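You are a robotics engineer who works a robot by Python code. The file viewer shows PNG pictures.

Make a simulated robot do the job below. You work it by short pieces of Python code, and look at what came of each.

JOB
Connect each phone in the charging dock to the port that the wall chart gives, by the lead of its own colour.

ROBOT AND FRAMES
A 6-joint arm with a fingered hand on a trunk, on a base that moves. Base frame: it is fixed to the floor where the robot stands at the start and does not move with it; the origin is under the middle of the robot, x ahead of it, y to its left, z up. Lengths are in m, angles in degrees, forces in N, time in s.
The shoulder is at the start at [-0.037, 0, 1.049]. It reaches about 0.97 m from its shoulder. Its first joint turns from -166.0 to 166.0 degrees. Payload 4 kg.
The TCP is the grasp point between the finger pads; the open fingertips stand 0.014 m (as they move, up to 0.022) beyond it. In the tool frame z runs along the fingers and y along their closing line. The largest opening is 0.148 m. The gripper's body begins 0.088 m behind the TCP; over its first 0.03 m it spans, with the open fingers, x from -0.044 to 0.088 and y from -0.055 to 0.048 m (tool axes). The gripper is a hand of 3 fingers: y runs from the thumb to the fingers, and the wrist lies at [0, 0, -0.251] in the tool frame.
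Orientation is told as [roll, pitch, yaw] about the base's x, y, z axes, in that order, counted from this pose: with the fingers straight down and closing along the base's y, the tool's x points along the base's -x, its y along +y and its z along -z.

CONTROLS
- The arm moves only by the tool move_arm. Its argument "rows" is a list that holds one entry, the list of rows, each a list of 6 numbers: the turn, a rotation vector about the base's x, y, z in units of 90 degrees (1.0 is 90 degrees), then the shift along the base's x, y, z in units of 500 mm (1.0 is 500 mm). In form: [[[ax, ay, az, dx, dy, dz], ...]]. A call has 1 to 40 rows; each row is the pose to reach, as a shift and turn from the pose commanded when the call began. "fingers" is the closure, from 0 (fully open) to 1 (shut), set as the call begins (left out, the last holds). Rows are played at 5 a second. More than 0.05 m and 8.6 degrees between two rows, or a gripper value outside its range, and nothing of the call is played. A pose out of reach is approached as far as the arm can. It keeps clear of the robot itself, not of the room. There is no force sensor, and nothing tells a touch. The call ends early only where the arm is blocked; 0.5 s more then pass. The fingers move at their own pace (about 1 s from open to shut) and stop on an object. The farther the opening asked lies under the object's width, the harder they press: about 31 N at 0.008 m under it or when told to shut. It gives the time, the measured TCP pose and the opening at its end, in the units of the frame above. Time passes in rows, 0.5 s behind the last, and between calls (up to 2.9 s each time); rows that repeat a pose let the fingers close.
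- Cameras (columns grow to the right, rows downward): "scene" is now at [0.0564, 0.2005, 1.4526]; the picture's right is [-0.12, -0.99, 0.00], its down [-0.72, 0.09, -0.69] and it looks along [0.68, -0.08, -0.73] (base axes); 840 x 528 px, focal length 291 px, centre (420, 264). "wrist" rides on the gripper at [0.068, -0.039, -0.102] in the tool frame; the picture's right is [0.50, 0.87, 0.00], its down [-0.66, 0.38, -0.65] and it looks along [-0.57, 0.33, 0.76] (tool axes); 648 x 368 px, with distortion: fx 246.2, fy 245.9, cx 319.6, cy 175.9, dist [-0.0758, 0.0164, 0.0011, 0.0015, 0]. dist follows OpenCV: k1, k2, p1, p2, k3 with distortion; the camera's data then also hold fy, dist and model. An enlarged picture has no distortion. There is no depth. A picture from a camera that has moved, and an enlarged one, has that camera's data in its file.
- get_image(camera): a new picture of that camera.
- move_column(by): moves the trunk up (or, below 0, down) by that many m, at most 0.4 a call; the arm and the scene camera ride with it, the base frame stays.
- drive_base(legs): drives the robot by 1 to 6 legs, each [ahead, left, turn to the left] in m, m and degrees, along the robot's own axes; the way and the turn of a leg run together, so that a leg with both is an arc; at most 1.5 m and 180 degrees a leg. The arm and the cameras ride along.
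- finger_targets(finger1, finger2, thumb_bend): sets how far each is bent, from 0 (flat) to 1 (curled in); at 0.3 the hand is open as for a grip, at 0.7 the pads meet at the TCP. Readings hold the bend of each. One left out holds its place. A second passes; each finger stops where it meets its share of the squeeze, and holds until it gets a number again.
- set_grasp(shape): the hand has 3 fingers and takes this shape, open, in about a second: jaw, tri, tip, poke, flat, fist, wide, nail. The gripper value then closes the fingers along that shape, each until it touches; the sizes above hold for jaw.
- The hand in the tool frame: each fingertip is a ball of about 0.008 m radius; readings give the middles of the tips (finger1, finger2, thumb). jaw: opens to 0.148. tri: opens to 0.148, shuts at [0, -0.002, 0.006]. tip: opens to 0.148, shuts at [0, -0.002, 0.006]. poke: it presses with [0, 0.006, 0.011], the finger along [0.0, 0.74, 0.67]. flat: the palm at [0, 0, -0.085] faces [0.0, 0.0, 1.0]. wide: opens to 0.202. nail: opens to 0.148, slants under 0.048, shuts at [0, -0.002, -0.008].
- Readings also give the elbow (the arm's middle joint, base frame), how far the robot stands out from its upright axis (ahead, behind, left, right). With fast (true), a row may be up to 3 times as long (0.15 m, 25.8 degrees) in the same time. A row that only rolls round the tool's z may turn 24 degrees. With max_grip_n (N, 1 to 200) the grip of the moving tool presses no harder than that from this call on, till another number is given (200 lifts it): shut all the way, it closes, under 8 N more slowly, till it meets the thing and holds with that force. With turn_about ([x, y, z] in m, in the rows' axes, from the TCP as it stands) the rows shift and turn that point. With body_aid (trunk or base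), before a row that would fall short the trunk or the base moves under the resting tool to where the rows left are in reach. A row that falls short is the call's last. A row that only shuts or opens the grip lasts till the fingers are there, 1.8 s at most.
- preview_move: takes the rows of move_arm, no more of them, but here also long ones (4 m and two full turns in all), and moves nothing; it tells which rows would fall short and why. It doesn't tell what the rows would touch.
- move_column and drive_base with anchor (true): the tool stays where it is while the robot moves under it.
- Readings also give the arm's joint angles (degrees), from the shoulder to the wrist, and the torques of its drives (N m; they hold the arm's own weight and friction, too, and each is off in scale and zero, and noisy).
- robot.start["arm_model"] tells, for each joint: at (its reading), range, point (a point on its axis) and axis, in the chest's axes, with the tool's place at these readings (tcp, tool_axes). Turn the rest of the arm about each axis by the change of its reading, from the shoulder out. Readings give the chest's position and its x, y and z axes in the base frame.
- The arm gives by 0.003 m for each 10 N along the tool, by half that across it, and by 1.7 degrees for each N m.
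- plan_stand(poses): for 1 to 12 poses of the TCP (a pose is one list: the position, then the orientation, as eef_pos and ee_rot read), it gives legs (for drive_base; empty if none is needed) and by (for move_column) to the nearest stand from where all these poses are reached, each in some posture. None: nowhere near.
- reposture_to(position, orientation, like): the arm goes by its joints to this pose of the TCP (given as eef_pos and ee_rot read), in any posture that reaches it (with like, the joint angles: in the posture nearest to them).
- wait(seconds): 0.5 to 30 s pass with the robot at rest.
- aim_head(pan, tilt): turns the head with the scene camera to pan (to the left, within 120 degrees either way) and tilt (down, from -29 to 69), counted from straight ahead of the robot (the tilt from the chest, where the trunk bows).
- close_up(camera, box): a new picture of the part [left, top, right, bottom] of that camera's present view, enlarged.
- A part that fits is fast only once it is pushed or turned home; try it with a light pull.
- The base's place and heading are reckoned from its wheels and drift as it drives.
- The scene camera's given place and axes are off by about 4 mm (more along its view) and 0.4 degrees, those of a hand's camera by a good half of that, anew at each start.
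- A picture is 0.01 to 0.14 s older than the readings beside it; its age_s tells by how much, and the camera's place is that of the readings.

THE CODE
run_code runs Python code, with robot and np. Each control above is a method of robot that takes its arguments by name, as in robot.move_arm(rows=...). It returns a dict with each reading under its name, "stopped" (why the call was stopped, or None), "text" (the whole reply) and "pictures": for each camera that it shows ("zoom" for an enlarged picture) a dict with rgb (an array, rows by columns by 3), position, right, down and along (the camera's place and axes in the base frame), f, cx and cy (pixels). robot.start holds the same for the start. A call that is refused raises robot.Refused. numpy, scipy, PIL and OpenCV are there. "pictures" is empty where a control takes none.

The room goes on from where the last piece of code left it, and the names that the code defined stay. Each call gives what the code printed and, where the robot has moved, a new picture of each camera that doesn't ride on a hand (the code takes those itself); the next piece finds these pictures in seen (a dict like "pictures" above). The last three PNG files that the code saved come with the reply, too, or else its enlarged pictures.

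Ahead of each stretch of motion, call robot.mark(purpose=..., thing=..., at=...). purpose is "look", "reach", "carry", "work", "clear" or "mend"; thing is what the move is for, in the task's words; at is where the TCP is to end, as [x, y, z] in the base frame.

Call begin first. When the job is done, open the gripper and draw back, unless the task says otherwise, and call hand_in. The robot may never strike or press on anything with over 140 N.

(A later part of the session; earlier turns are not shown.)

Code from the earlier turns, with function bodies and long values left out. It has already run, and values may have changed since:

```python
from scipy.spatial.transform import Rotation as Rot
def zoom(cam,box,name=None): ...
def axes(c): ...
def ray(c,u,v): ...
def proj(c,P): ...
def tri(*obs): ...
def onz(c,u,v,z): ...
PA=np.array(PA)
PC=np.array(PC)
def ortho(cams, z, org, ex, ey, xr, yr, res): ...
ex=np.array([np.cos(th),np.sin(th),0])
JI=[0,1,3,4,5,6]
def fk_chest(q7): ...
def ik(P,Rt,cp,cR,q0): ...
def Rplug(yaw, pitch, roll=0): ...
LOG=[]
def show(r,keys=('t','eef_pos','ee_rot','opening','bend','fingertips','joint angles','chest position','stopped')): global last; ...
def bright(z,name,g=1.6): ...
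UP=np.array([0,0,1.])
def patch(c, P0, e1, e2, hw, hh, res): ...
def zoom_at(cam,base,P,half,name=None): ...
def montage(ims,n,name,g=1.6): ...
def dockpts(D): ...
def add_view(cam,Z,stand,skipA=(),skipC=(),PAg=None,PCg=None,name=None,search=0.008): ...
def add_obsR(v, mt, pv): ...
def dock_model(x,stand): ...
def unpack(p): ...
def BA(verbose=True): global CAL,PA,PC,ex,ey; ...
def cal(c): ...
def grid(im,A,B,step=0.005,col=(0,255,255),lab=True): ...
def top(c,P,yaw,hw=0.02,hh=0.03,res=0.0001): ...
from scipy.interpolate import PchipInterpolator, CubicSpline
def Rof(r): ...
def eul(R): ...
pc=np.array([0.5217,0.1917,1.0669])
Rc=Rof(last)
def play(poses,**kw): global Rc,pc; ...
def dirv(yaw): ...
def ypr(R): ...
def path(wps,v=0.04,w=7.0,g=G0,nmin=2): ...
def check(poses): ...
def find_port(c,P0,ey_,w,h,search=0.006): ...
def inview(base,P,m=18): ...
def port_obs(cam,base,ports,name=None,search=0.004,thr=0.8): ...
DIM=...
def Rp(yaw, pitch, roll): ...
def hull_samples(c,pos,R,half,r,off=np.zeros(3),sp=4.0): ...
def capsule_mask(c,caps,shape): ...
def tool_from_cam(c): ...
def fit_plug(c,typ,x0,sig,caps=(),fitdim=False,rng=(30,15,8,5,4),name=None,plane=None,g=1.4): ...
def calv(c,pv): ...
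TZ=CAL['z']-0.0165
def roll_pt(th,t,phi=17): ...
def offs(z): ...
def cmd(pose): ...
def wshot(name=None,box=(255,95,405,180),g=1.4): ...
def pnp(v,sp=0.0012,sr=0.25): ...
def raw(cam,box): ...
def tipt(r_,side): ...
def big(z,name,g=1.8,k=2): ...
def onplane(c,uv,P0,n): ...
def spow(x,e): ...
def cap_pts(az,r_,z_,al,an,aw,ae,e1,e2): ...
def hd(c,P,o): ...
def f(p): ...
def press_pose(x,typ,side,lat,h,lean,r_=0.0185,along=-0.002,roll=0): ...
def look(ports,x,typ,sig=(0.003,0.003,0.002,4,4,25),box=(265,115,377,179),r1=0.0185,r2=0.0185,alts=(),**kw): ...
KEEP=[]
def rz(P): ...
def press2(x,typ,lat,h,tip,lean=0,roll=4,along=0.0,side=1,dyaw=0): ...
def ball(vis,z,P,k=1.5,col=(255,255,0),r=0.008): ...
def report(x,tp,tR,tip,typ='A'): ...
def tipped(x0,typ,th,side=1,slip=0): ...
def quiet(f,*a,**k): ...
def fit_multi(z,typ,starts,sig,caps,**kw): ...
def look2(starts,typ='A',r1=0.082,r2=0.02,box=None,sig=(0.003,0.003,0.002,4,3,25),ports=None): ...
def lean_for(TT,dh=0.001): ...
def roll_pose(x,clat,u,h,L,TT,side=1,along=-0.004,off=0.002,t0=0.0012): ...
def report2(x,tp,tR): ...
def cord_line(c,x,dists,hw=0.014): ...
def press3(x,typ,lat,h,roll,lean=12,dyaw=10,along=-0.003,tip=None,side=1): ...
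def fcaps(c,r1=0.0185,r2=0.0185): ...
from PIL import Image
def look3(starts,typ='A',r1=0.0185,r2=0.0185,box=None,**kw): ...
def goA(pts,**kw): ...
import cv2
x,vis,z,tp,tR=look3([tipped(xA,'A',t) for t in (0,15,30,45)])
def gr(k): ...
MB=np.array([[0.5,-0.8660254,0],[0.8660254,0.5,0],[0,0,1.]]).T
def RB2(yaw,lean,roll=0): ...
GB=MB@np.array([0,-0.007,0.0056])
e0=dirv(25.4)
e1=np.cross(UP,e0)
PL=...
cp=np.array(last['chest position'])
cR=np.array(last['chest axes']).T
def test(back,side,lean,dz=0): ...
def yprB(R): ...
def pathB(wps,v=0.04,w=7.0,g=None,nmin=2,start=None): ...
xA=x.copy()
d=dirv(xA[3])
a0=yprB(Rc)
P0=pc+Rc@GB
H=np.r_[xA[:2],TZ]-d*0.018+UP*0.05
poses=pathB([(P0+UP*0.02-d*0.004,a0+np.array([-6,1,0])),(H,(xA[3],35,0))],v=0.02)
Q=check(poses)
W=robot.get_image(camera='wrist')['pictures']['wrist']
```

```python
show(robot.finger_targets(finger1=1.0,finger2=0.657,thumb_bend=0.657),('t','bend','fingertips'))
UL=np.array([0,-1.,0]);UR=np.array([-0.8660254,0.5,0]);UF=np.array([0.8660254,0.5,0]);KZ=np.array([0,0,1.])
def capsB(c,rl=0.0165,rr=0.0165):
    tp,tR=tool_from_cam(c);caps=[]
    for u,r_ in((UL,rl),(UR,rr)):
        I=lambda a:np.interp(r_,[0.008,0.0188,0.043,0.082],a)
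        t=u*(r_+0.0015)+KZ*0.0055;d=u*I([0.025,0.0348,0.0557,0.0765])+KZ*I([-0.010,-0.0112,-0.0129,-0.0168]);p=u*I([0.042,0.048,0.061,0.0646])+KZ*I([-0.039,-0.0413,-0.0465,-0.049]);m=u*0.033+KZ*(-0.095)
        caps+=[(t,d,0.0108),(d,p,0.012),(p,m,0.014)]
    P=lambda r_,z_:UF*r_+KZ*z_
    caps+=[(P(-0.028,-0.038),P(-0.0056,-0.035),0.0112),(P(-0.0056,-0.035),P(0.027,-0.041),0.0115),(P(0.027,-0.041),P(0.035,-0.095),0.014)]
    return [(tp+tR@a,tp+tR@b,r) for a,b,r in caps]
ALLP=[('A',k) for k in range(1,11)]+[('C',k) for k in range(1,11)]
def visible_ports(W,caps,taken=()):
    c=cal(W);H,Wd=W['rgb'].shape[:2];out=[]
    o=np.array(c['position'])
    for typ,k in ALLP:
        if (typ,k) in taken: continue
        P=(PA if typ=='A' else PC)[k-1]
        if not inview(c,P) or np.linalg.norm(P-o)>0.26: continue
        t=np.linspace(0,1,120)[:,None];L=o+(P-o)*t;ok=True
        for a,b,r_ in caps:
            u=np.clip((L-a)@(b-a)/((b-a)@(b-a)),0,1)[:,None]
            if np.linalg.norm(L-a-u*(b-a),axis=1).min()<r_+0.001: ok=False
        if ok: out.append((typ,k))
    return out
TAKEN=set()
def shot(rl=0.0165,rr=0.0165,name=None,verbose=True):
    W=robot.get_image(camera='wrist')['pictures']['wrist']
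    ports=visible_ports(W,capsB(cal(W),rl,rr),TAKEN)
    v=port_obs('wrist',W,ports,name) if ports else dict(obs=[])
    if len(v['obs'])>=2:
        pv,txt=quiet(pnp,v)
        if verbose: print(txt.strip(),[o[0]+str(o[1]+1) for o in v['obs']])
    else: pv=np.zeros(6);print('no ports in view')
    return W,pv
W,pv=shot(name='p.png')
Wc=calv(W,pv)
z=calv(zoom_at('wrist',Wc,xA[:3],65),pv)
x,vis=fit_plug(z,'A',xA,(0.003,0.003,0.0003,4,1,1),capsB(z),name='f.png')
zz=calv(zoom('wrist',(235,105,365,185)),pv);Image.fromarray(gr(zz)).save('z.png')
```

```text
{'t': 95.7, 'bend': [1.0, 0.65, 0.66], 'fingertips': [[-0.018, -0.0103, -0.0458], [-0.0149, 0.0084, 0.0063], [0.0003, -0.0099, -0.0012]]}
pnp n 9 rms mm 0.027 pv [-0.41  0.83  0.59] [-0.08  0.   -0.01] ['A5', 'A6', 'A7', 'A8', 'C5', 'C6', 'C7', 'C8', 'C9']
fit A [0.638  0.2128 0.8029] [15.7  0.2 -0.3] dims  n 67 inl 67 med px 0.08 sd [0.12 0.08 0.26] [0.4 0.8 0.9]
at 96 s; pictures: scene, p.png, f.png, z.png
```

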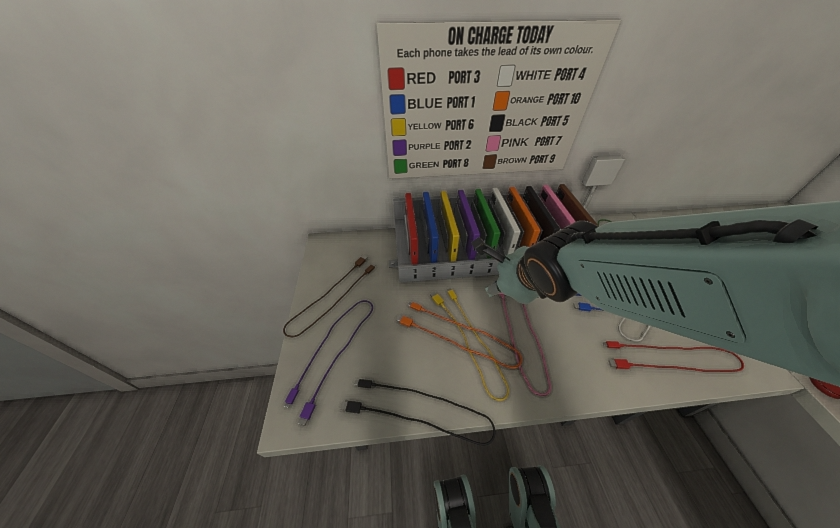

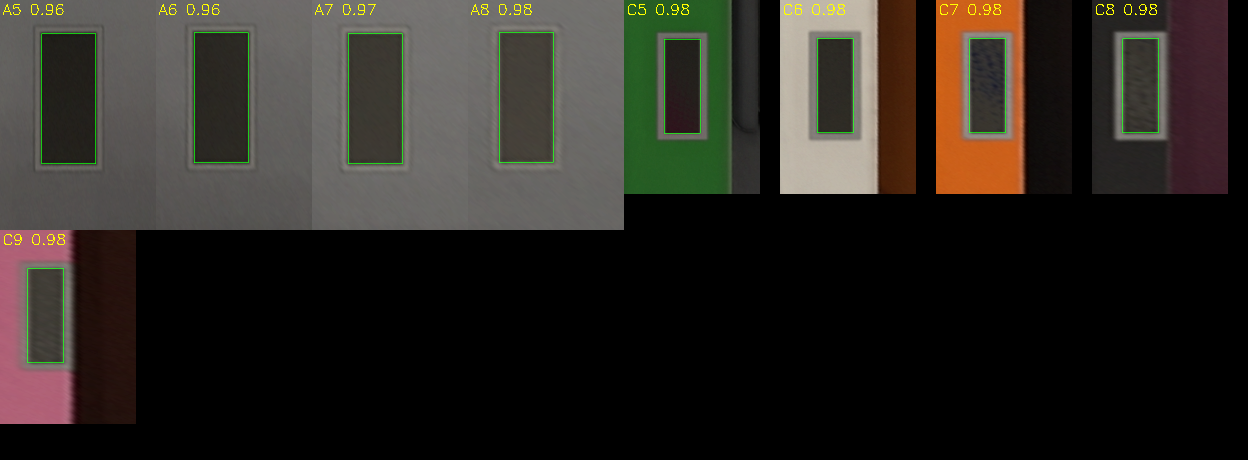

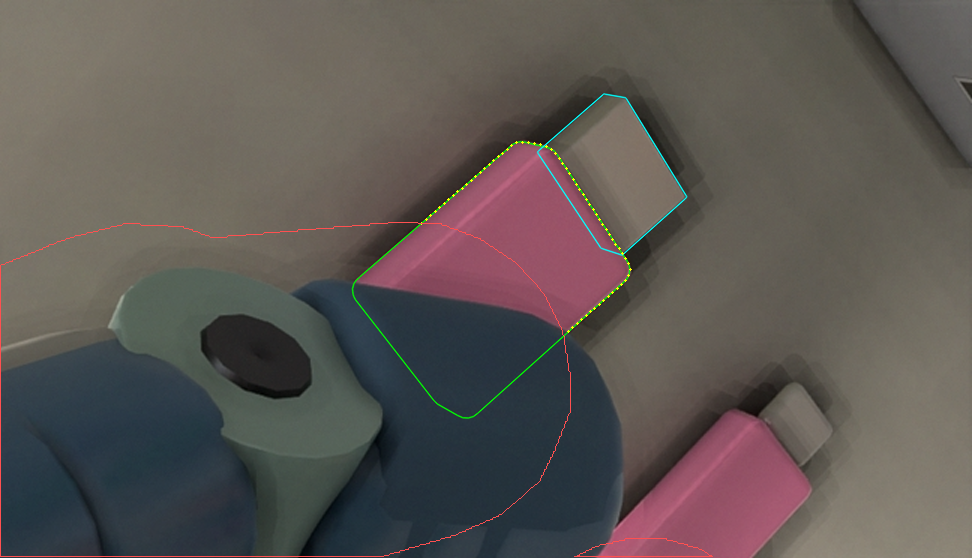

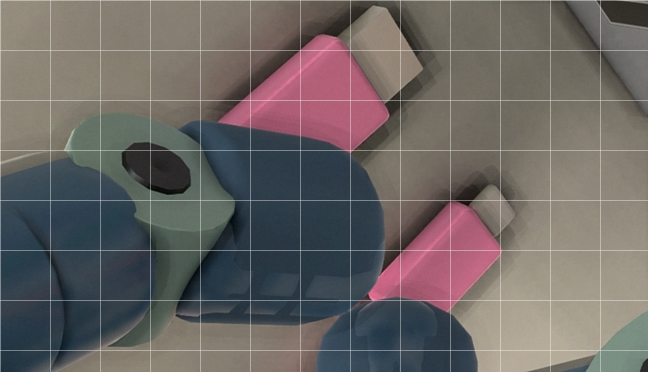

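```python
r=robot.get_image(camera='wrist');W=r['pictures']['wrist'];print(r['text'])
Image.fromarray(np.clip(W['rgb']*1.5,0,255).astype(np.uint8)).resize((1296,736),Image.LANCZOS).save('w.png')
for l in LOG: print(l['t'],l.get('shape'),l['bend'],(np.array(l['fingertips'])*1e3).round(1).tolist())
```

```text
taken
2.4 jaw [0.3, 0.3, 0.3] [[70.8, 41.4, 6.1], [-71.2, 41.3, 6.6], [-0.4, -82.1, 5.9]]
4.3 jaw [0.3, 0.3, 0.3] [[70.8, 41.4, 6.1], [-71.2, 41.3, 6.6], [-0.4, -82.1, 5.9]]
5.5 fingers [0.6, 0.6, 0.73] [[22.1, 13.0, 8.4], [-22.0, 13.2, 8.1], [0.7, 6.3, -10.1]]
6.0 fingers [0.61, 0.61, 1.0] [[20.4, 11.7, 8.1], [-21.1, 12.0, 6.9], [0.1, 27.8, -36.8]]
7.1 fingers [0.64, 0.64, 1.0] [[16.6, 10.0, 6.6], [-16.8, 10.0, 6.3], [0.6, 28.3, -38.7]]
12.0 fingers [0.64, 0.64, 1.0] [[16.0, 9.2, 5.9], [-15.9, 10.5, 6.1], [0.0, 28.3, -38.8]]
14.1 fingers [0.64, 0.64, 1.0] [[16.0, 9.2, 5.9], [-15.9, 10.5, 6.1], [0.0, 28.3, -38.8]]
16.0 fingers [0.64, 0.64, 0.99] [[16.5, 8.7, 6.2], [-15.9, 10.5, 6.1], [0.0, 28.3, -38.8]]
17.4 fingers [0.64, 0.64, 0.99] [[16.9, 10.8, 6.3], [-15.9, 10.5, 6.1], [0.0, 28.3, -38.8]]
18.3 fingers [0.64, 0.64, 1.0] [[16.9, 9.5, 6.1], [-15.9, 10.5, 6.1], [0.0, 28.3, -38.8]]
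19.0 fingers [0.64, 0.64, 1.0] [[17.1, 9.6, 6.2], [-15.9, 10.5, 6.1], [0.0, 28.3, -38.8]]
20.8 fingers [0.65, 0.64, 1.0] [[16.1, 7.8, 4.6], [-15.9, 10.5, 6.1], [0.0, 28.3, -38.8]]
21.7 fingers [0.64, 0.63, 1.0] [[17.4, 8.6, 5.5], [-19.2, 8.6, 3.9], [0.0, 28.3, -38.8]]
22.6 fingers [0.64, 0.65, 1.0] [[16.7, 9.4, 6.4], [-14.8, 9.6, 6.4], [0.0, 28.3, -38.8]]
24.8 fingers [0.64, 0.64, 1.0] [[15.6, 10.3, 6.3], [-17.9, 9.7, 5.8], [0.0, 28.3, -38.8]]
25.7 fingers [0.64, 0.64, 1.0] [[18.7, 7.6, 4.0], [-17.9, 9.7, 5.8], [0.0, 28.3, -38.8]]
26.8 fingers [0.6, 0.64, 1.0] [[26.6, 6.0, 4.4], [-17.9, 9.7, 5.8], [0.0, 28.3, -38.8]]
28.5 fingers [0.64, 0.64, 0.99] [[15.6, 9.9, 5.6], [-17.9, 9.7, 5.8], [0.0, 28.3, -38.8]]
29.4 fingers [0.51, 0.64, 1.0] [[37.4, 22.0, 6.5], [-17.9, 9.7, 5.8], [0.0, 28.3, -38.8]]
30.7 fingers [0.14, 0.64, 0.99] [[86.8, 51.0, -5.7], [-17.9, 9.7, 5.8], [0.0, 28.3, -38.8]]
31.2 fingers [0.04, 0.64, 1.0] [[96.0, 54.8, -11.5], [-17.9, 9.7, 5.8], [0.0, 28.3, -38.8]]
32.1 fingers [0.3, 0.64, 1.0] [[71.0, 41.5, 5.9], [-17.9, 9.7, 5.8], [0.0, 28.3, -38.8]]
33.3 fingers [0.3, 0.64, 0.99] [[70.6, 40.7, 6.4], [-17.9, 9.7, 5.8], [0.0, 28.3, -38.8]]
34.5 fingers [0.29, 0.64, 1.0] [[71.8, 41.7, 6.3], [-17.9, 9.7, 5.8], [0.0, 28.3, -38.8]]
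35.4 fingers [0.29, 0.64, 0.99] [[72.3, 42.6, 5.5], [-17.9, 9.7, 5.8], [0.0, 28.3, -38.8]]
36.7 fingers [0.29, 0.64, 1.0] [[72.3, 42.6, 5.5], [-17.9, 9.7, 5.8], [0.0, 28.3, -38.8]]
37.2 fingers [0.29, 0.64, 1.0] [[72.1, 41.5, 5.5], [-17.9, 9.7, 5.8], [0.0, 28.3, -38.8]]
37.7 fingers [0.29, 0.64, 1.0] [[72.1, 41.5, 5.5], [-17.9, 9.7, 5.8], [0.0, 28.3, -38.8]]
38.2 fingers [0.29, 0.64, 0.99] [[72.1, 41.5, 5.5], [-17.9, 9.7, 5.8], [0.0, 28.3, -38.8]]
40.2 fingers [0.3, 0.64, 1.0] [[71.3, 39.5, 5.5], [-17.9, 9.7, 5.8], [0.0, 28.3, -38.8]]
41.8 fingers [0.29, 0.64, 1.0] [[72.1, 42.7, 5.9], [-17.9, 9.7, 5.8], [0.0, 28.3, -38.8]]
42.9 fingers [0.28, 0.64, 1.0] [[74.1, 40.1, 5.6], [-17.9, 9.7, 5.8], [0.0, 28.3, -38.8]]
44.0 fingers [0.3, 0.64, 1.0] [[70.5, 41.9, 5.9], [-17.9, 9.7, 5.8], [0.0, 28.3, -38.8]]
44.7 fingers [0.3, 0.64, 1.0] [[71.5, 41.1, 6.4], [-17.9, 9.7, 5.8], [0.0, 28.3, -38.8]]
45.6 fingers [0.3, 0.64, 1.0] [[71.5, 41.1, 6.4], [-17.9, 9.7, 5.8], [0.0, 28.3, -38.8]]
46.5 nail [0.3, 0.31, 0.34] [[71.5, 41.1, 6.4], [-68.7, 39.6, 7.0], [-0.5, -76.4, 7.4]]
48.1 nail [0.55, 0.56, 0.47] [[32.4, 18.7, -1.8], [-32.0, 17.8, -0.1], [0.5, -50.6, 6.1]]
49.3 nail [0.68, 0.68, 0.55] [[18.8, 11.3, -7.5], [-19.2, 11.2, -7.5], [-0.1, -23.9, -8.2]]
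50.6 fingers [0.62, 0.62, 0.01] [[20.0, 11.1, 6.3], [-19.1, 11.4, 6.0], [-0.5, -111.3, -13.1]]
52.1 fingers [0.62, 0.62, 0.0] [[20.0, 11.9, 5.9], [-19.1, 11.4, 6.0], [0.1, -111.9, -15.7]]
52.6 fingers [0.62, 0.62, 0.0] [[20.0, 11.9, 5.9], [-19.1, 11.4, 6.0], [0.1, -111.9, -15.7]]
53.9 fingers [0.62, 0.62, 0.13] [[20.0, 11.9, 5.9], [-19.1, 11.4, 6.0], [0.3, -110.8, -10.6]]
55.3 fingers [0.62, 0.62, 0.24] [[20.0, 11.9, 5.9], [-19.1, 11.4, 6.0], [-0.5, -110.5, -12.3]]
56.0 fingers [0.62, 0.62, 0.24] [[20.0, 11.9, 5.9], [-19.1, 11.4, 6.0], [-0.5, -110.5, -12.3]]
56.8 fingers [0.62, 0.62, 0.24] [[20.0, 11.9, 5.9], [-19.1, 11.4, 6.0], [-0.5, -110.5, -12.3]]
57.5 fingers [0.62, 0.62, 0.24] [[20.0, 11.9, 5.9], [-19.1, 11.4, 6.0], [-0.5, -110.5, -12.3]]
58.4 fingers [0.6, 0.6, 0.24] [[23.3, 13.6, 6.5], [-22.6, 12.9, 5.7], [-0.5, -110.5, -12.3]]
59.4 fingers [0.6, 0.6, 0.24] [[23.3, 13.6, 6.5], [-22.6, 12.9, 5.7], [0.2, -110.7, -13.4]]
60.0 fingers [0.6, 0.6, 0.23] [[23.3, 13.6, 6.5], [-22.6, 12.9, 5.7], [-0.3, -111.8, -13.2]]
60.8 fingers [0.6, 0.6, 0.23] [[23.3, 13.6, 6.5], [-22.6, 12.9, 5.7], [-0.3, -111.8, -13.2]]
61.9 fingers [0.6, 0.6, 0.22] [[23.3, 13.6, 6.5], [-22.6, 12.9, 5.7], [0.1, -112.5, -13.5]]
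62.7 fingers [0.6, 0.6, 0.22] [[23.3, 13.6, 6.5], [-22.6, 12.9, 5.7], [0.1, -112.5, -13.5]]
63.9 fingers [0.6, 0.6, 0.24] [[23.3, 13.6, 6.5], [-22.6, 12.9, 5.7], [0.3, -110.9, -13.3]]
66.2 nail [0.6, 0.6, 0.49] [[27.3, 16.8, -6.7], [-28.4, 15.5, -7.6], [-0.1, -33.6, -7.2]]
67.2 nail [0.6, 0.6, 0.48] [[27.3, 16.8, -6.7], [-28.4, 15.5, -7.6], [-0.1, -33.6, -7.2]]
68.5 fingers [0.61, 0.6, 0.45] [[21.9, 13.2, 4.4], [-23.3, 13.0, 5.4], [-0.1, -31.9, -6.9]]
69.5 fingers [0.6, 0.6, 0.43] [[22.8, 14.0, 5.7], [-23.4, 12.9, 6.0], [-0.1, -33.0, -7.8]]
70.0 fingers [0.6, 0.6, 0.43] [[22.8, 14.0, 5.7], [-23.4, 12.9, 6.0], [-0.1, -33.0, -7.8]]
71.3 fingers [0.6, 0.6, 0.43] [[22.8, 14.0, 5.7], [-23.4, 12.9, 6.0], [0.1, -31.9, -7.7]]
72.0 fingers [0.6, 0.6, 0.43] [[22.8, 14.0, 5.7], [-23.4, 12.9, 6.0], [0.1, -31.9, -7.7]]
73.7 fingers [0.6, 0.6, 0.43] [[22.8, 14.0, 5.7], [-23.4, 12.9, 6.0], [0.1, -33.1, -6.8]]
74.6 fingers [0.6, 0.6, 0.53] [[22.8, 14.0, 5.7], [-23.4, 12.9, 6.0], [-0.7, -38.8, 5.7]]
75.9 fingers [0.6, 0.6, 0.53] [[22.8, 14.0, 5.7], [-23.4, 12.9, 6.0], [-0.7, -38.8, 5.7]]
76.6 fingers [0.6, 0.6, 0.53] [[22.8, 14.0, 5.7], [-23.4, 12.9, 6.0], [-0.7, -38.8, 5.7]]
77.2 fingers [0.6, 0.6, 0.53] [[22.8, 14.0, 5.7], [-23.4, 12.9, 6.0], [-0.7, -38.8, 5.7]]
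79.2 fingers [0.6, 0.6, 0.53] [[22.8, 14.0, 5.7], [-23.4, 12.9, 6.0], [-0.7, -38.8, 5.7]]
80.5 fingers [0.64, 0.6, 1.0] [[16.3, 9.2, 5.9], [-23.4, 12.9, 6.0], [0.7, 28.6, -34.9]]
81.7 fingers [0.64, 0.64, 1.0] [[16.3, 9.2, 5.9], [-17.8, 9.3, 5.8], [0.4, 28.0, -38.7]]
83.8 fingers [0.64, 0.64, 1.0] [[16.3, 9.2, 5.9], [-16.9, 9.8, 7.4], [-0.1, 28.4, -37.6]]
85.7 fingers [0.64, 0.64, 1.0] [[16.1, 10.5, 6.4], [-17.4, 9.8, 6.3], [-0.1, 28.4, -37.6]]
87.1 fingers [0.64, 0.64, 1.0] [[16.2, 10.5, 6.0], [-17.4, 9.8, 6.3], [-0.1, 28.4, -37.6]]
88.2 fingers [0.65, 0.64, 1.0] [[15.8, 10.9, 5.5], [-17.4, 9.8, 6.3], [-0.1, 28.4, -37.6]]
88.9 fingers [0.64, 0.64, 1.0] [[16.1, 10.8, 6.4], [-17.4, 9.8, 6.3], [-0.1, 28.4, -37.6]]
92.2 fingers [0.64, 0.64, 1.0] [[16.1, 10.8, 6.4], [-17.4, 9.8, 6.3], [-0.1, 28.4, -37.6]]
93.5 fingers [0.56, 0.56, 0.6] [[28.9, 17.6, 5.7], [-29.6, 17.6, 5.5], [-0.6, -21.0, 1.9]]
94.8 fingers [0.92, 0.62, 0.62] [[-17.5, -10.2, -28.6], [-19.7, 11.6, 6.4], [0.2, -22.4, 6.5]]
95.7 fingers [1.0, 0.65, 0.66] [[-18.0, -10.3, -45.8], [-14.9, 8.4, 6.3], [0.3, -9.9, -1.2]]
at 96 s; pictures: w.png
```

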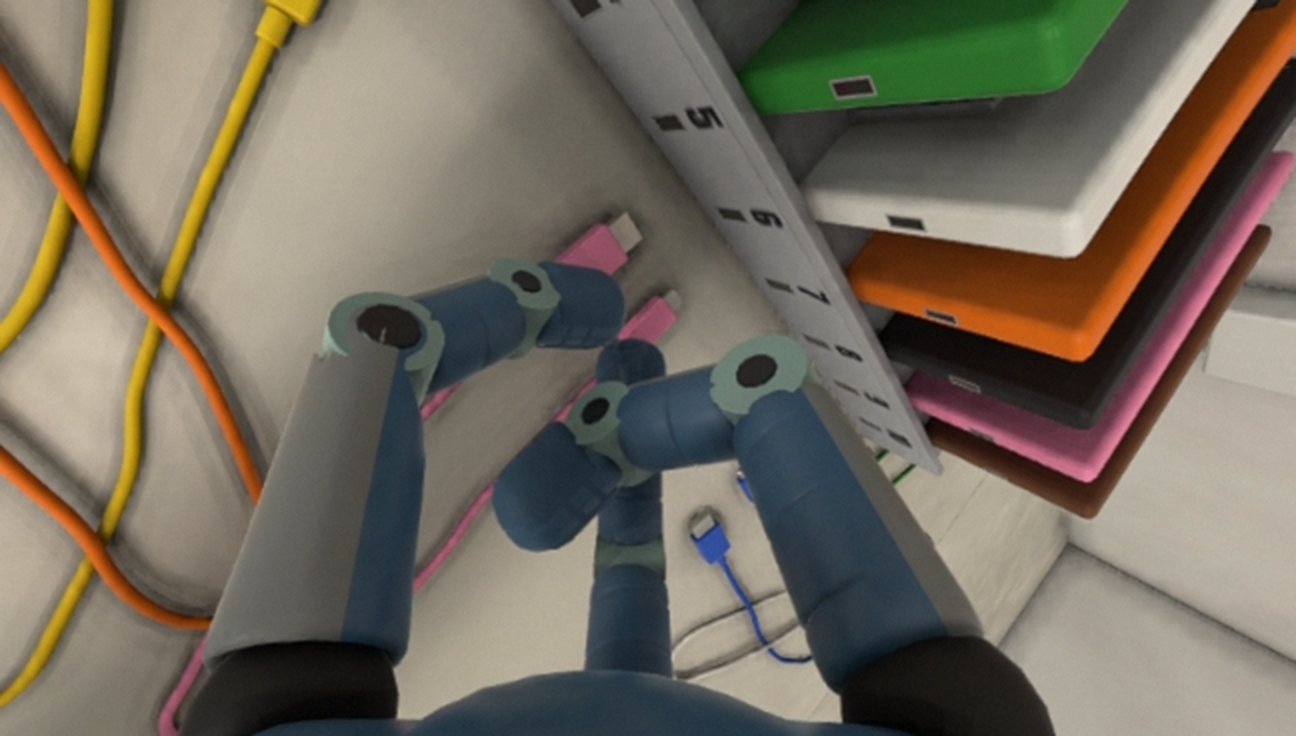

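```python
def ft(**kw):
    r=robot.finger_targets(**kw);show(r,('t','bend','fingertips','opening','stopped'));return r
r=ft(thumb_bend=0.64)
print(r['text'])
```

```text
{'t': 96.6, 'bend': [1.0, 0.65, 0.66], 'fingertips': [[-0.018, -0.0103, -0.0458], [-0.0149, 0.0084, 0.0063], [-0.0001, -0.012, 0.0001]], 'opening': 0.0345, 'stopped': None}
t: 96.6
eef_pos: [0.6217, 0.2098, 0.8583]
ee_rot: [19.5, 29.8, -128.8]
opening: 0.0345
shape: fingers
bend: [1.0, 0.65, 0.66]
fingertips: [[-0.018, -0.0103, -0.0458], [-0.0149, 0.0084, 0.0063], [-0.0001, -0.012, 0.0001]]
joint angles: [-0.6, -13.0, 0.0, 131.7, -23.6, 14.1, 90.4]
joint torques: [1.12, -9.09, -0.47, -6.96, 0.03, -0.38, 0.14]
elbow: [0.2303, 0.0479, 1.2652]
trunk travel left (down, up): [-0.05, 0.267]
robot x, y, heading: [0.21, 0.0431, 24.7]
stands out: [0.461, 0.314, 0.344, 0.26]
chest position: [0.1642, 0.0212, 0.9016]
chest axes: [[0.8828, 0.4062, -0.2361], [-0.418, 0.9084, 0.0], [0.2145, 0.0987, 0.9717]]
head pan, tilt: [-6.8, 46.6]
at 97 s; pictures: scene
```

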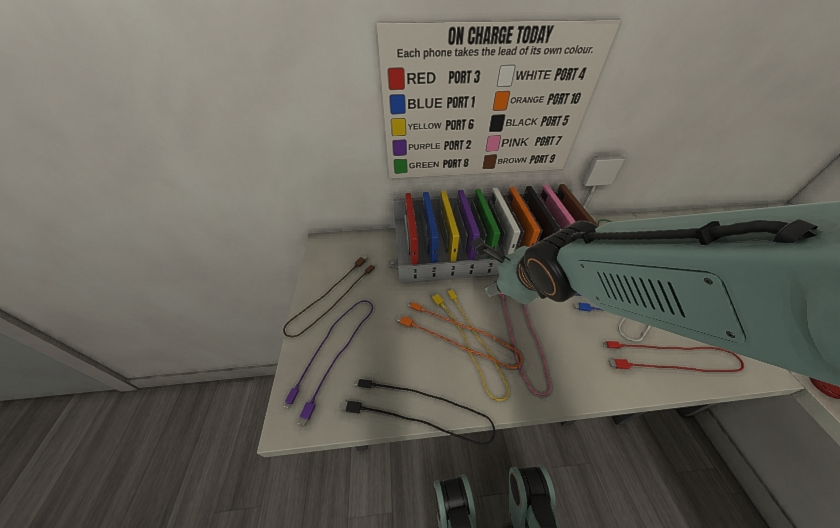

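```python
r=ft(thumb_bend=0.60)
r=ft(thumb_bend=0.625)
r=ft(thumb_bend=0.645)
```

```text
{'t': 97.5, 'bend': [1.0, 0.65, 0.62], 'fingertips': [[-0.018, -0.0103, -0.0458], [-0.0149, 0.0084, 0.0063], [0.0002, -0.0191, 0.0005]], 'opening': 0.0356, 'stopped': None}
{'t': 98.4, 'bend': [1.0, 0.65, 0.63], 'fingertips': [[-0.018, -0.0103, -0.0458], [-0.0149, 0.0084, 0.0063], [0.0003, -0.0152, 0.0002]], 'opening': 0.0345, 'stopped': None}
{'t': 99.3, 'bend': [1.0, 0.65, 0.65], 'fingertips': [[-0.018, -0.0103, -0.0458], [-0.0149, 0.0084, 0.0063], [-0.0006, -0.0113, -0.0003]], 'opening': 0.034, 'stopped': None}
at 99 s; pictures: scene
```

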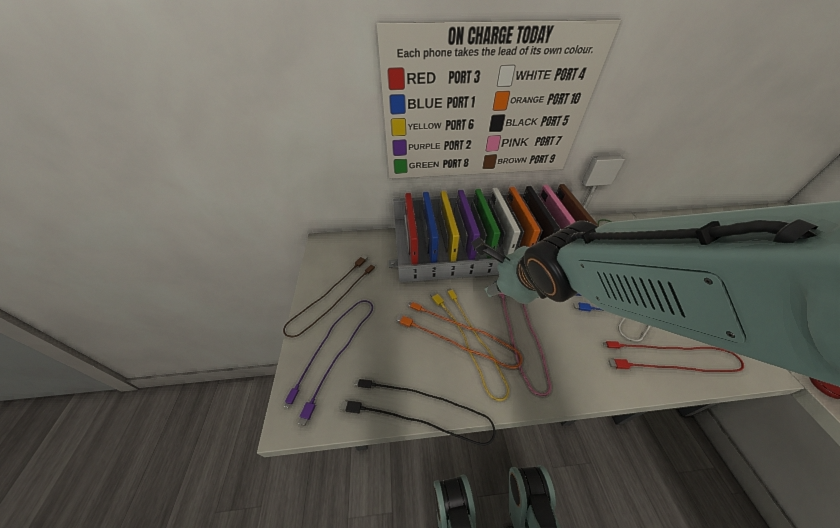

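```python
r=ft(finger1=0.95,thumb_bend=0.63)
```

```text
{'t': 100.2, 'bend': [0.95, 0.65, 0.64], 'fingertips': [[-0.0176, -0.0104, -0.036], [-0.0149, 0.0084, 0.0063], [-0.0002, -0.0142, 0.0003]], 'opening': 0.0251, 'stopped': None}
at 100 s; pictures: scene
```

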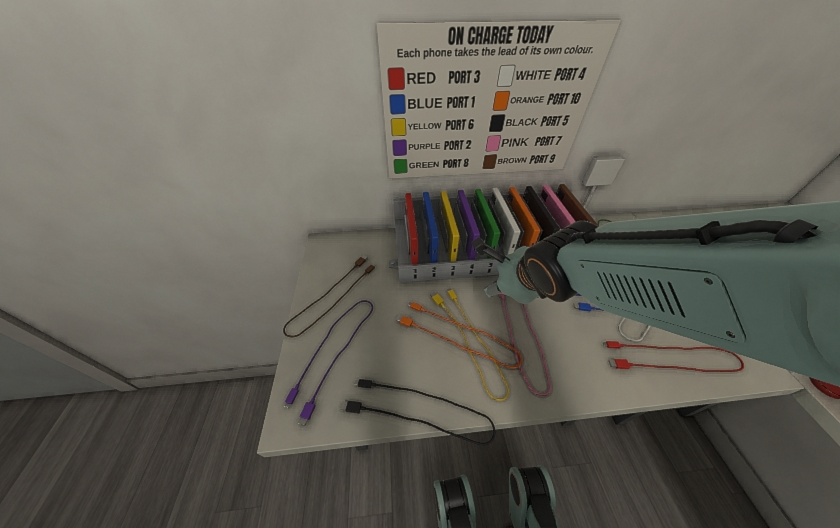

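```python
r=ft(finger1=0.68,finger2=0.61,thumb_bend=0.56)
r=ft(finger1=1.0,thumb_bend=0.657)
r=ft(finger1=1.0,finger2=0.657)
```

```text
{'t': 101.5, 'bend': [0.75, 0.61, 0.57], 'fingertips': [[0.0018, 0.002, -0.0035], [-0.0222, 0.0127, 0.006], [0.0001, -0.0252, 0.0002]], 'opening': 0.0118, 'stopped': None}
{'t': 102.8, 'bend': [0.95, 0.61, 0.66], 'fingertips': [[-0.0193, -0.0105, -0.0362], [-0.0222, 0.0127, 0.006], [0.0, -0.0165, 0.006]], 'opening': 0.0309, 'stopped': None}
{'t': 103.7, 'bend': [1.0, 0.65, 0.66], 'fingertips': [[-0.0185, -0.0096, -0.0457], [-0.0151, 0.0093, 0.0059], [0.0001, -0.0111, -0.0003]], 'opening': 0.0343, 'stopped': None}
at 104 s; pictures: scene
```

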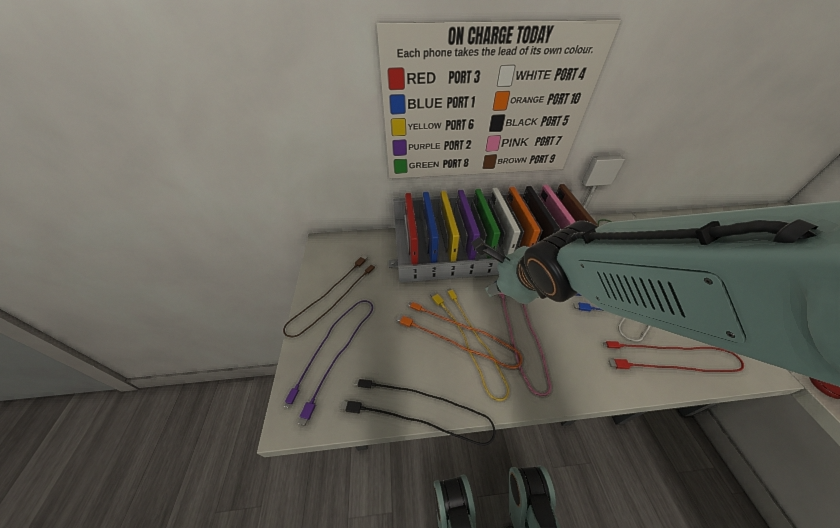

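```python
def setMB(psi):
    global MB
    a=np.radians(psi);MB=np.array([[np.sin(a),-np.cos(a),0],[np.cos(a),np.sin(a),0],[0,0,1.]]).T
setMB(36)
TT=np.array([0,-0.0104,-0.0008])
def F2t(r_): return UR*r_+KZ*0.0054
GB=(TT+F2t(0.0152))/2
def capsB(c,rl=0.0104,rr=0.0205):
    tp,tR=tool_from_cam(c);caps=[]
    t=UL*(rl+0.0015)+KZ*(-0.0005);d_=t+UL*0.0193-KZ*0.011;p=UL*(0.046+(rl-0.0104)*0.55)-KZ*0.041
    caps+=[(t,d_,0.0108),(d_,p,0.012),(p,UL*0.033-KZ*0.095,0.014)]
    u,r_=UR,rr;I=lambda a:np.interp(r_,[0.008,0.0188,0.043,0.082],a)
    t=u*(r_+0.0015)+KZ*0.0055;d_=u*I([0.025,0.0348,0.0557,0.0765])+KZ*I([-0.010,-0.0112,-0.0129,-0.0168]);p=u*I([0.042,0.048,0.061,0.0646])+KZ*I([-0.039,-0.0413,-0.0465,-0.049])
    caps+=[(t,d_,0.0108),(d_,p,0.012),(p,u*0.033-KZ*0.095,0.014)]
    P=lambda r_,z_:UF*r_+KZ*z_
    caps+=[(P(-0.0207,-0.0457),P(-0.002,-0.037),0.0105),(P(-0.002,-0.037),P(0.025,-0.043),0.0115),(P(0.025,-0.043),P(0.035,-0.095),0.014)]
    return [(tp+tR@a,tp+tR@b,r) for a,b,r in caps]
def pressB(x,typ,lat,h,roll,lean=35,along=-0.0015):
    d=dirv(x[3]);s=np.cross(UP,d)
    B=np.array([x[0],x[1],TZ])+d*along+s*(DIM[typ]['W']/2-0.0001+lat)+UP*h
    R=RB2(x[3],lean,roll);return B-R@TT,R
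def lookB(starts,typ='A',rl=0.0104,rr=0.0205,sig=(0.003,0.003,0.002,4,3,25),half=58,**kw):
    W,pv=shot(rl,rr,verbose=False);Wc=calv(W,pv)
    z=calv(zoom_at('wrist',Wc,np.mean([q[:3] for q in starts],0),half),pv);tp,tR=tool_from_cam(z);KEEP.append(z)
    x,vis=fit_multi(z,typ,starts,sig,capsB(z,rl,rr),rng=(24,12,6,4),**kw)
    Image.fromarray(vis).save('f.png')
    return x,vis,z,tp,tR
r=ft(finger2=0.635)
W,pv=shot();z=calv(W,pv);dp,dR=offs(z);print(np.round(dp*1e3,2))
xA=x.copy();xA[4:]=0;d=dirv(xA[3]);s=np.cross(UP,d)
p,R=cmd(pressB(xA,'A',0.0015,0.020,-6))
poses=pathB([(p+R@GB,yprB(R))],v=0.012);check(poses)
robot.mark(purpose='reach',thing='pink lead, big plug',at=list(map(float,p)))
r=play(poses)
x,vis,z,tp,tR=lookB([xA],sig=(0.003,0.003,0.0003,4,1,1));report(x,tp,tR,TT);report(x,tp,tR,F2t(0.0205))
zz=calv(zoom('wrist',(235,105,365,185)),pv);Image.fromarray(gr(zz)).save('z.png');ZH=[zz]
```

```text
{'t': 104.6, 'bend': [1.0, 0.63, 0.66], 'fingertips': [[-0.0185, -0.0096, -0.0457], [-0.0184, 0.0099, 0.0066], [0.0001, -0.0111, -0.0003]], 'opening': 0.0343, 'stopped': None}
pnp n 9 rms mm 0.027 pv [-0.42  0.88  0.57] [-0.09  0.   -0.01] ['A5', 'A6', 'A7', 'A8', 'C5', 'C6', 'C7', 'C8', 'C9']
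[ 0.48 -2.    0.32]
rows 6 end [ -4.  -6. 130. -58.  15. 118.] min|J5| 14 max step [1. 2. 0. 8. 1. 6.] ikerr 0.0
{'t': 106.2, 'eef_pos': [0.6414, 0.2127, 0.8226], 'fingertips': [[-0.0185, -0.0096, -0.0457], [-0.0184, 0.0099, 0.0066], [0.0001, -0.0111, -0.0003]], 'joint angles': [-3.8, -5.9, 0.0, 130.5, -58.6, 15.3, 118.5], 'joint torques': [0.75, -11.73, -0.41, -6.74, -0.17, -0.07, 0.17], 'stopped': None}
  err mm [-0.5 -0.4 -0.6] deg [-0.12 -0.12  0.12]
fit A [0.6377 0.2135 0.8033] [16.2 -1.1 -0.5] dims  n 21 inl 19 med px 0.47 sd [0.15 0.17 0.23] [0.7 0.9 1. ]
  tip along,lat,h [-1.7  1.2 19.5] plug along,lat,up [-0.1  0.8  4.1] roll -0.5
  tip along,lat,h [  0.  -26.5  16. ] plug along,lat,up [-0.1  0.8  4.1] roll -0.5
at 106 s; pictures: scene, f.png, z.png
```

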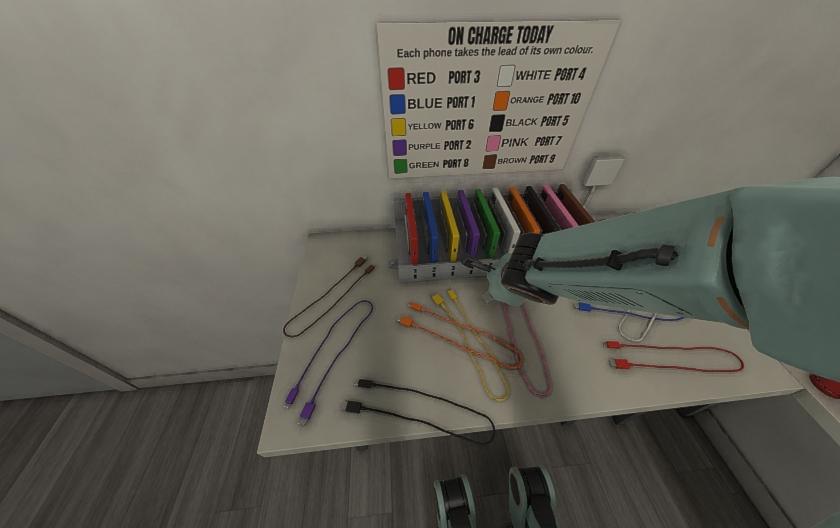

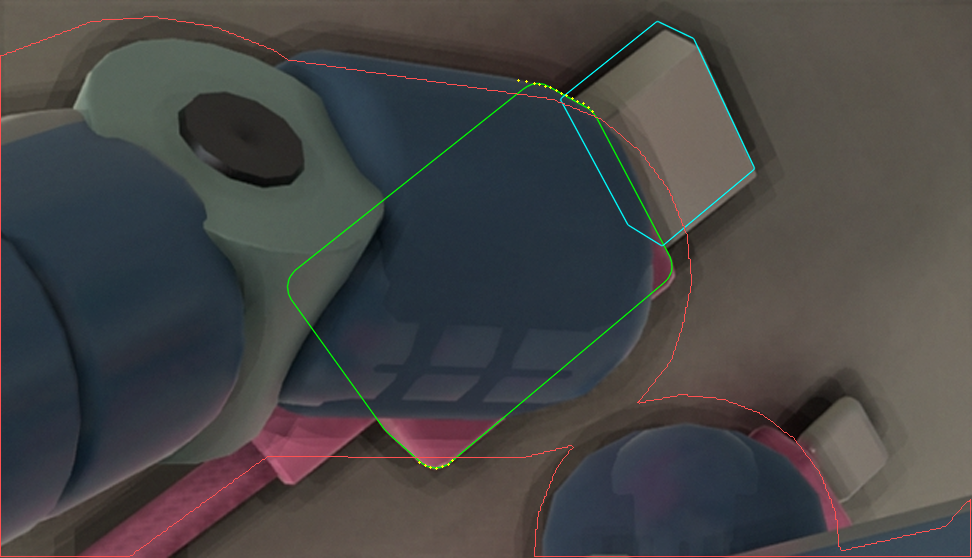

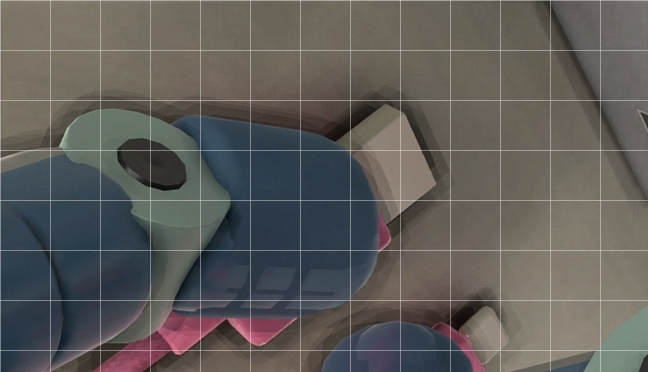

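```python
dp,dR=offs(z)
def goB(pts,typ='A',**kw):
    poses=[cmd(pressB(xA,typ,a*1e-3,b*1e-3,r,**kw)) for a,b,r in pts]
    robot.mark(purpose='work',thing='pink lead, big plug: tip it onto its edge',at=list(map(float,poses[-1][0])))
    return play(poses)
def draw_model(z,x,typ,g=1.6,scale=1.5):
    D=DIM[typ];vis=np.ascontiguousarray(np.clip(z['rgb']*g,0,255).astype(np.uint8));vis=cv2.resize(vis,None,fx=scale,fy=scale,interpolation=cv2.INTER_CUBIC)
    R=Rp(*x[3:6])
    def dr(hv,col): cv2.polylines(vis,[np.round((hv*scale-0.5)*8).astype(np.int32)],True,col,1,cv2.LINE_AA,3)
    dr(hull_samples(z,x[:3],R,np.array([D['L'],D['W'],D['T']])/2,D['r'])[3],(0,255,0))
    dr(hull_samples(z,x[:3],R,np.array([D['ml'],D['mw'],D['mt']])/2,0.0002,np.array([D['L']/2+D['ml']/2,0,0]))[3],(0,255,255))
    return vis
BOXB=(235,105,365,185)
def peek(xm=None,typ='A'):
    W,pv=shot(verbose=False);z=calv(zoom('wrist',BOXB),pv);tp,tR=tool_from_cam(z);ZH.append(z)
    report(xA,tp,tR,TT,typ)
    im=draw_model(z,xA if xm is None else xm,typ,scale=1.0)
    for gx in range(0,648,50): im[:,gx]=(im[:,gx]*0.7+70).astype(np.uint8)
    for gy in range(0,im.shape[0],50): im[gy]=(im[gy]*0.7+70).astype(np.uint8)
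    return z,im
r=goB([(1.5,17,-6),(1.5,15,-6),(1.5,13.8,-6)])
z,im1=peek()
Image.fromarray(np.hstack([gr(ZH[-2]),im1])).save('z.png')
```

```text
{'t': 107.3, 'eef_pos': [0.6418, 0.2142, 0.8178], 'fingertips': [[-0.0185, -0.0096, -0.0457], [-0.0184, 0.0099, 0.0066], [-0.0005, -0.0103, -0.0034]], 'joint angles': [-3.9, -5.3, 0.0, 130.8, -61.6, 14.9, 121.6], 'joint torques': [0.71, -11.98, -0.49, -6.34, -0.08, -0.07, 0.17], 'stopped': None}
  err mm [-0.3  0.8  0.2] deg [-0.11 -0.18  0.01]
  tip along,lat,h [-1.8  1.4 14.5] plug along,lat,up [0.  0.  3.7] roll 0.0
at 107 s; pictures: scene, z.png
```

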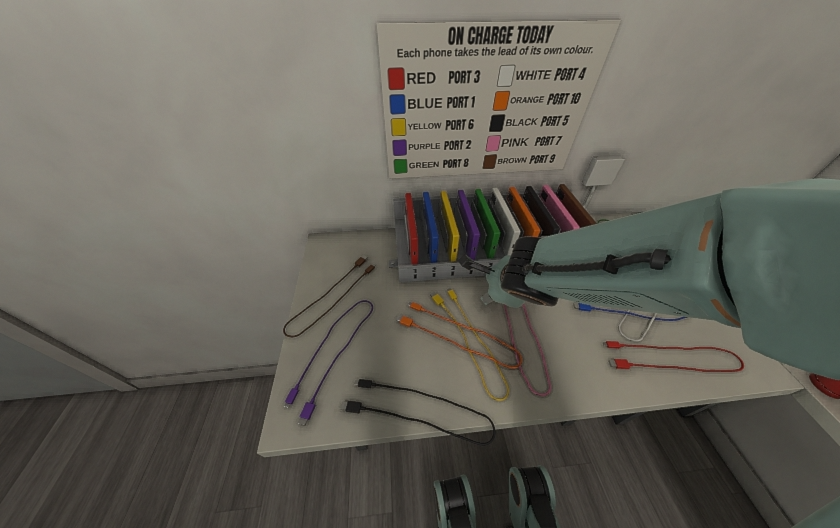

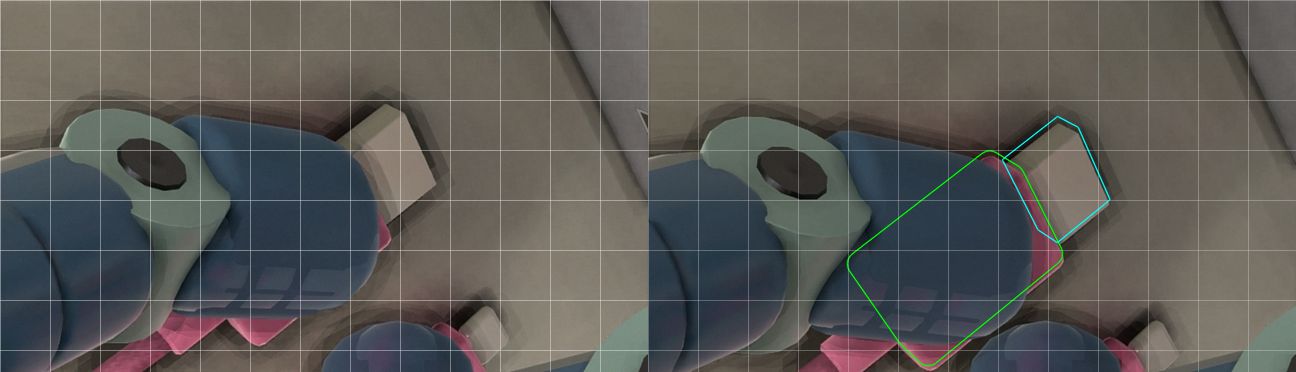

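```python
def arc(ths,phi=12,t=0.0076,dh=-1.6,r0=-6,r1=-11):
    return [(roll_pt(th,t,phi)[0]*1e3,roll_pt(th,t,phi)[1]*1e3+dh,r0+(r1-r0)*th/60) for th in ths]
pts=arc([6,14,22,30]);print(np.round(pts,1))
r=goB(pts)
z,im2=peek(tipped(xA,'A',30))
Image.fromarray(np.hstack([im1,im2])).save('z.png')
```

```text
[[ 2.5 13.8 -6.5]
 [ 3.5 13.6 -7.2]
 [ 4.5 13.4 -7.8]
 [ 5.6 13.2 -8.5]]
{'t': 108.6, 'eef_pos': [0.6396, 0.2178, 0.8183], 'fingertips': [[-0.0185, -0.0096, -0.0457], [-0.0184, 0.0099, 0.0066], [0.0001, -0.0092, -0.002]], 'joint angles': [-6.3, -4.8, 0.0, 130.6, -66.7, 18.3, 126.8], 'joint torques': [1.25, -10.6, -0.44, -5.73, -0.21, -0.07, 0.16], 'stopped': None}
  err mm [-1.3  0.3  1. ] deg [ 0.07 -0.34  0.03]
  tip along,lat,h [-2.6  5.9 13.8] plug along,lat,up [0.  0.  3.7] roll 0.0
at 109 s; pictures: scene, z.png
```

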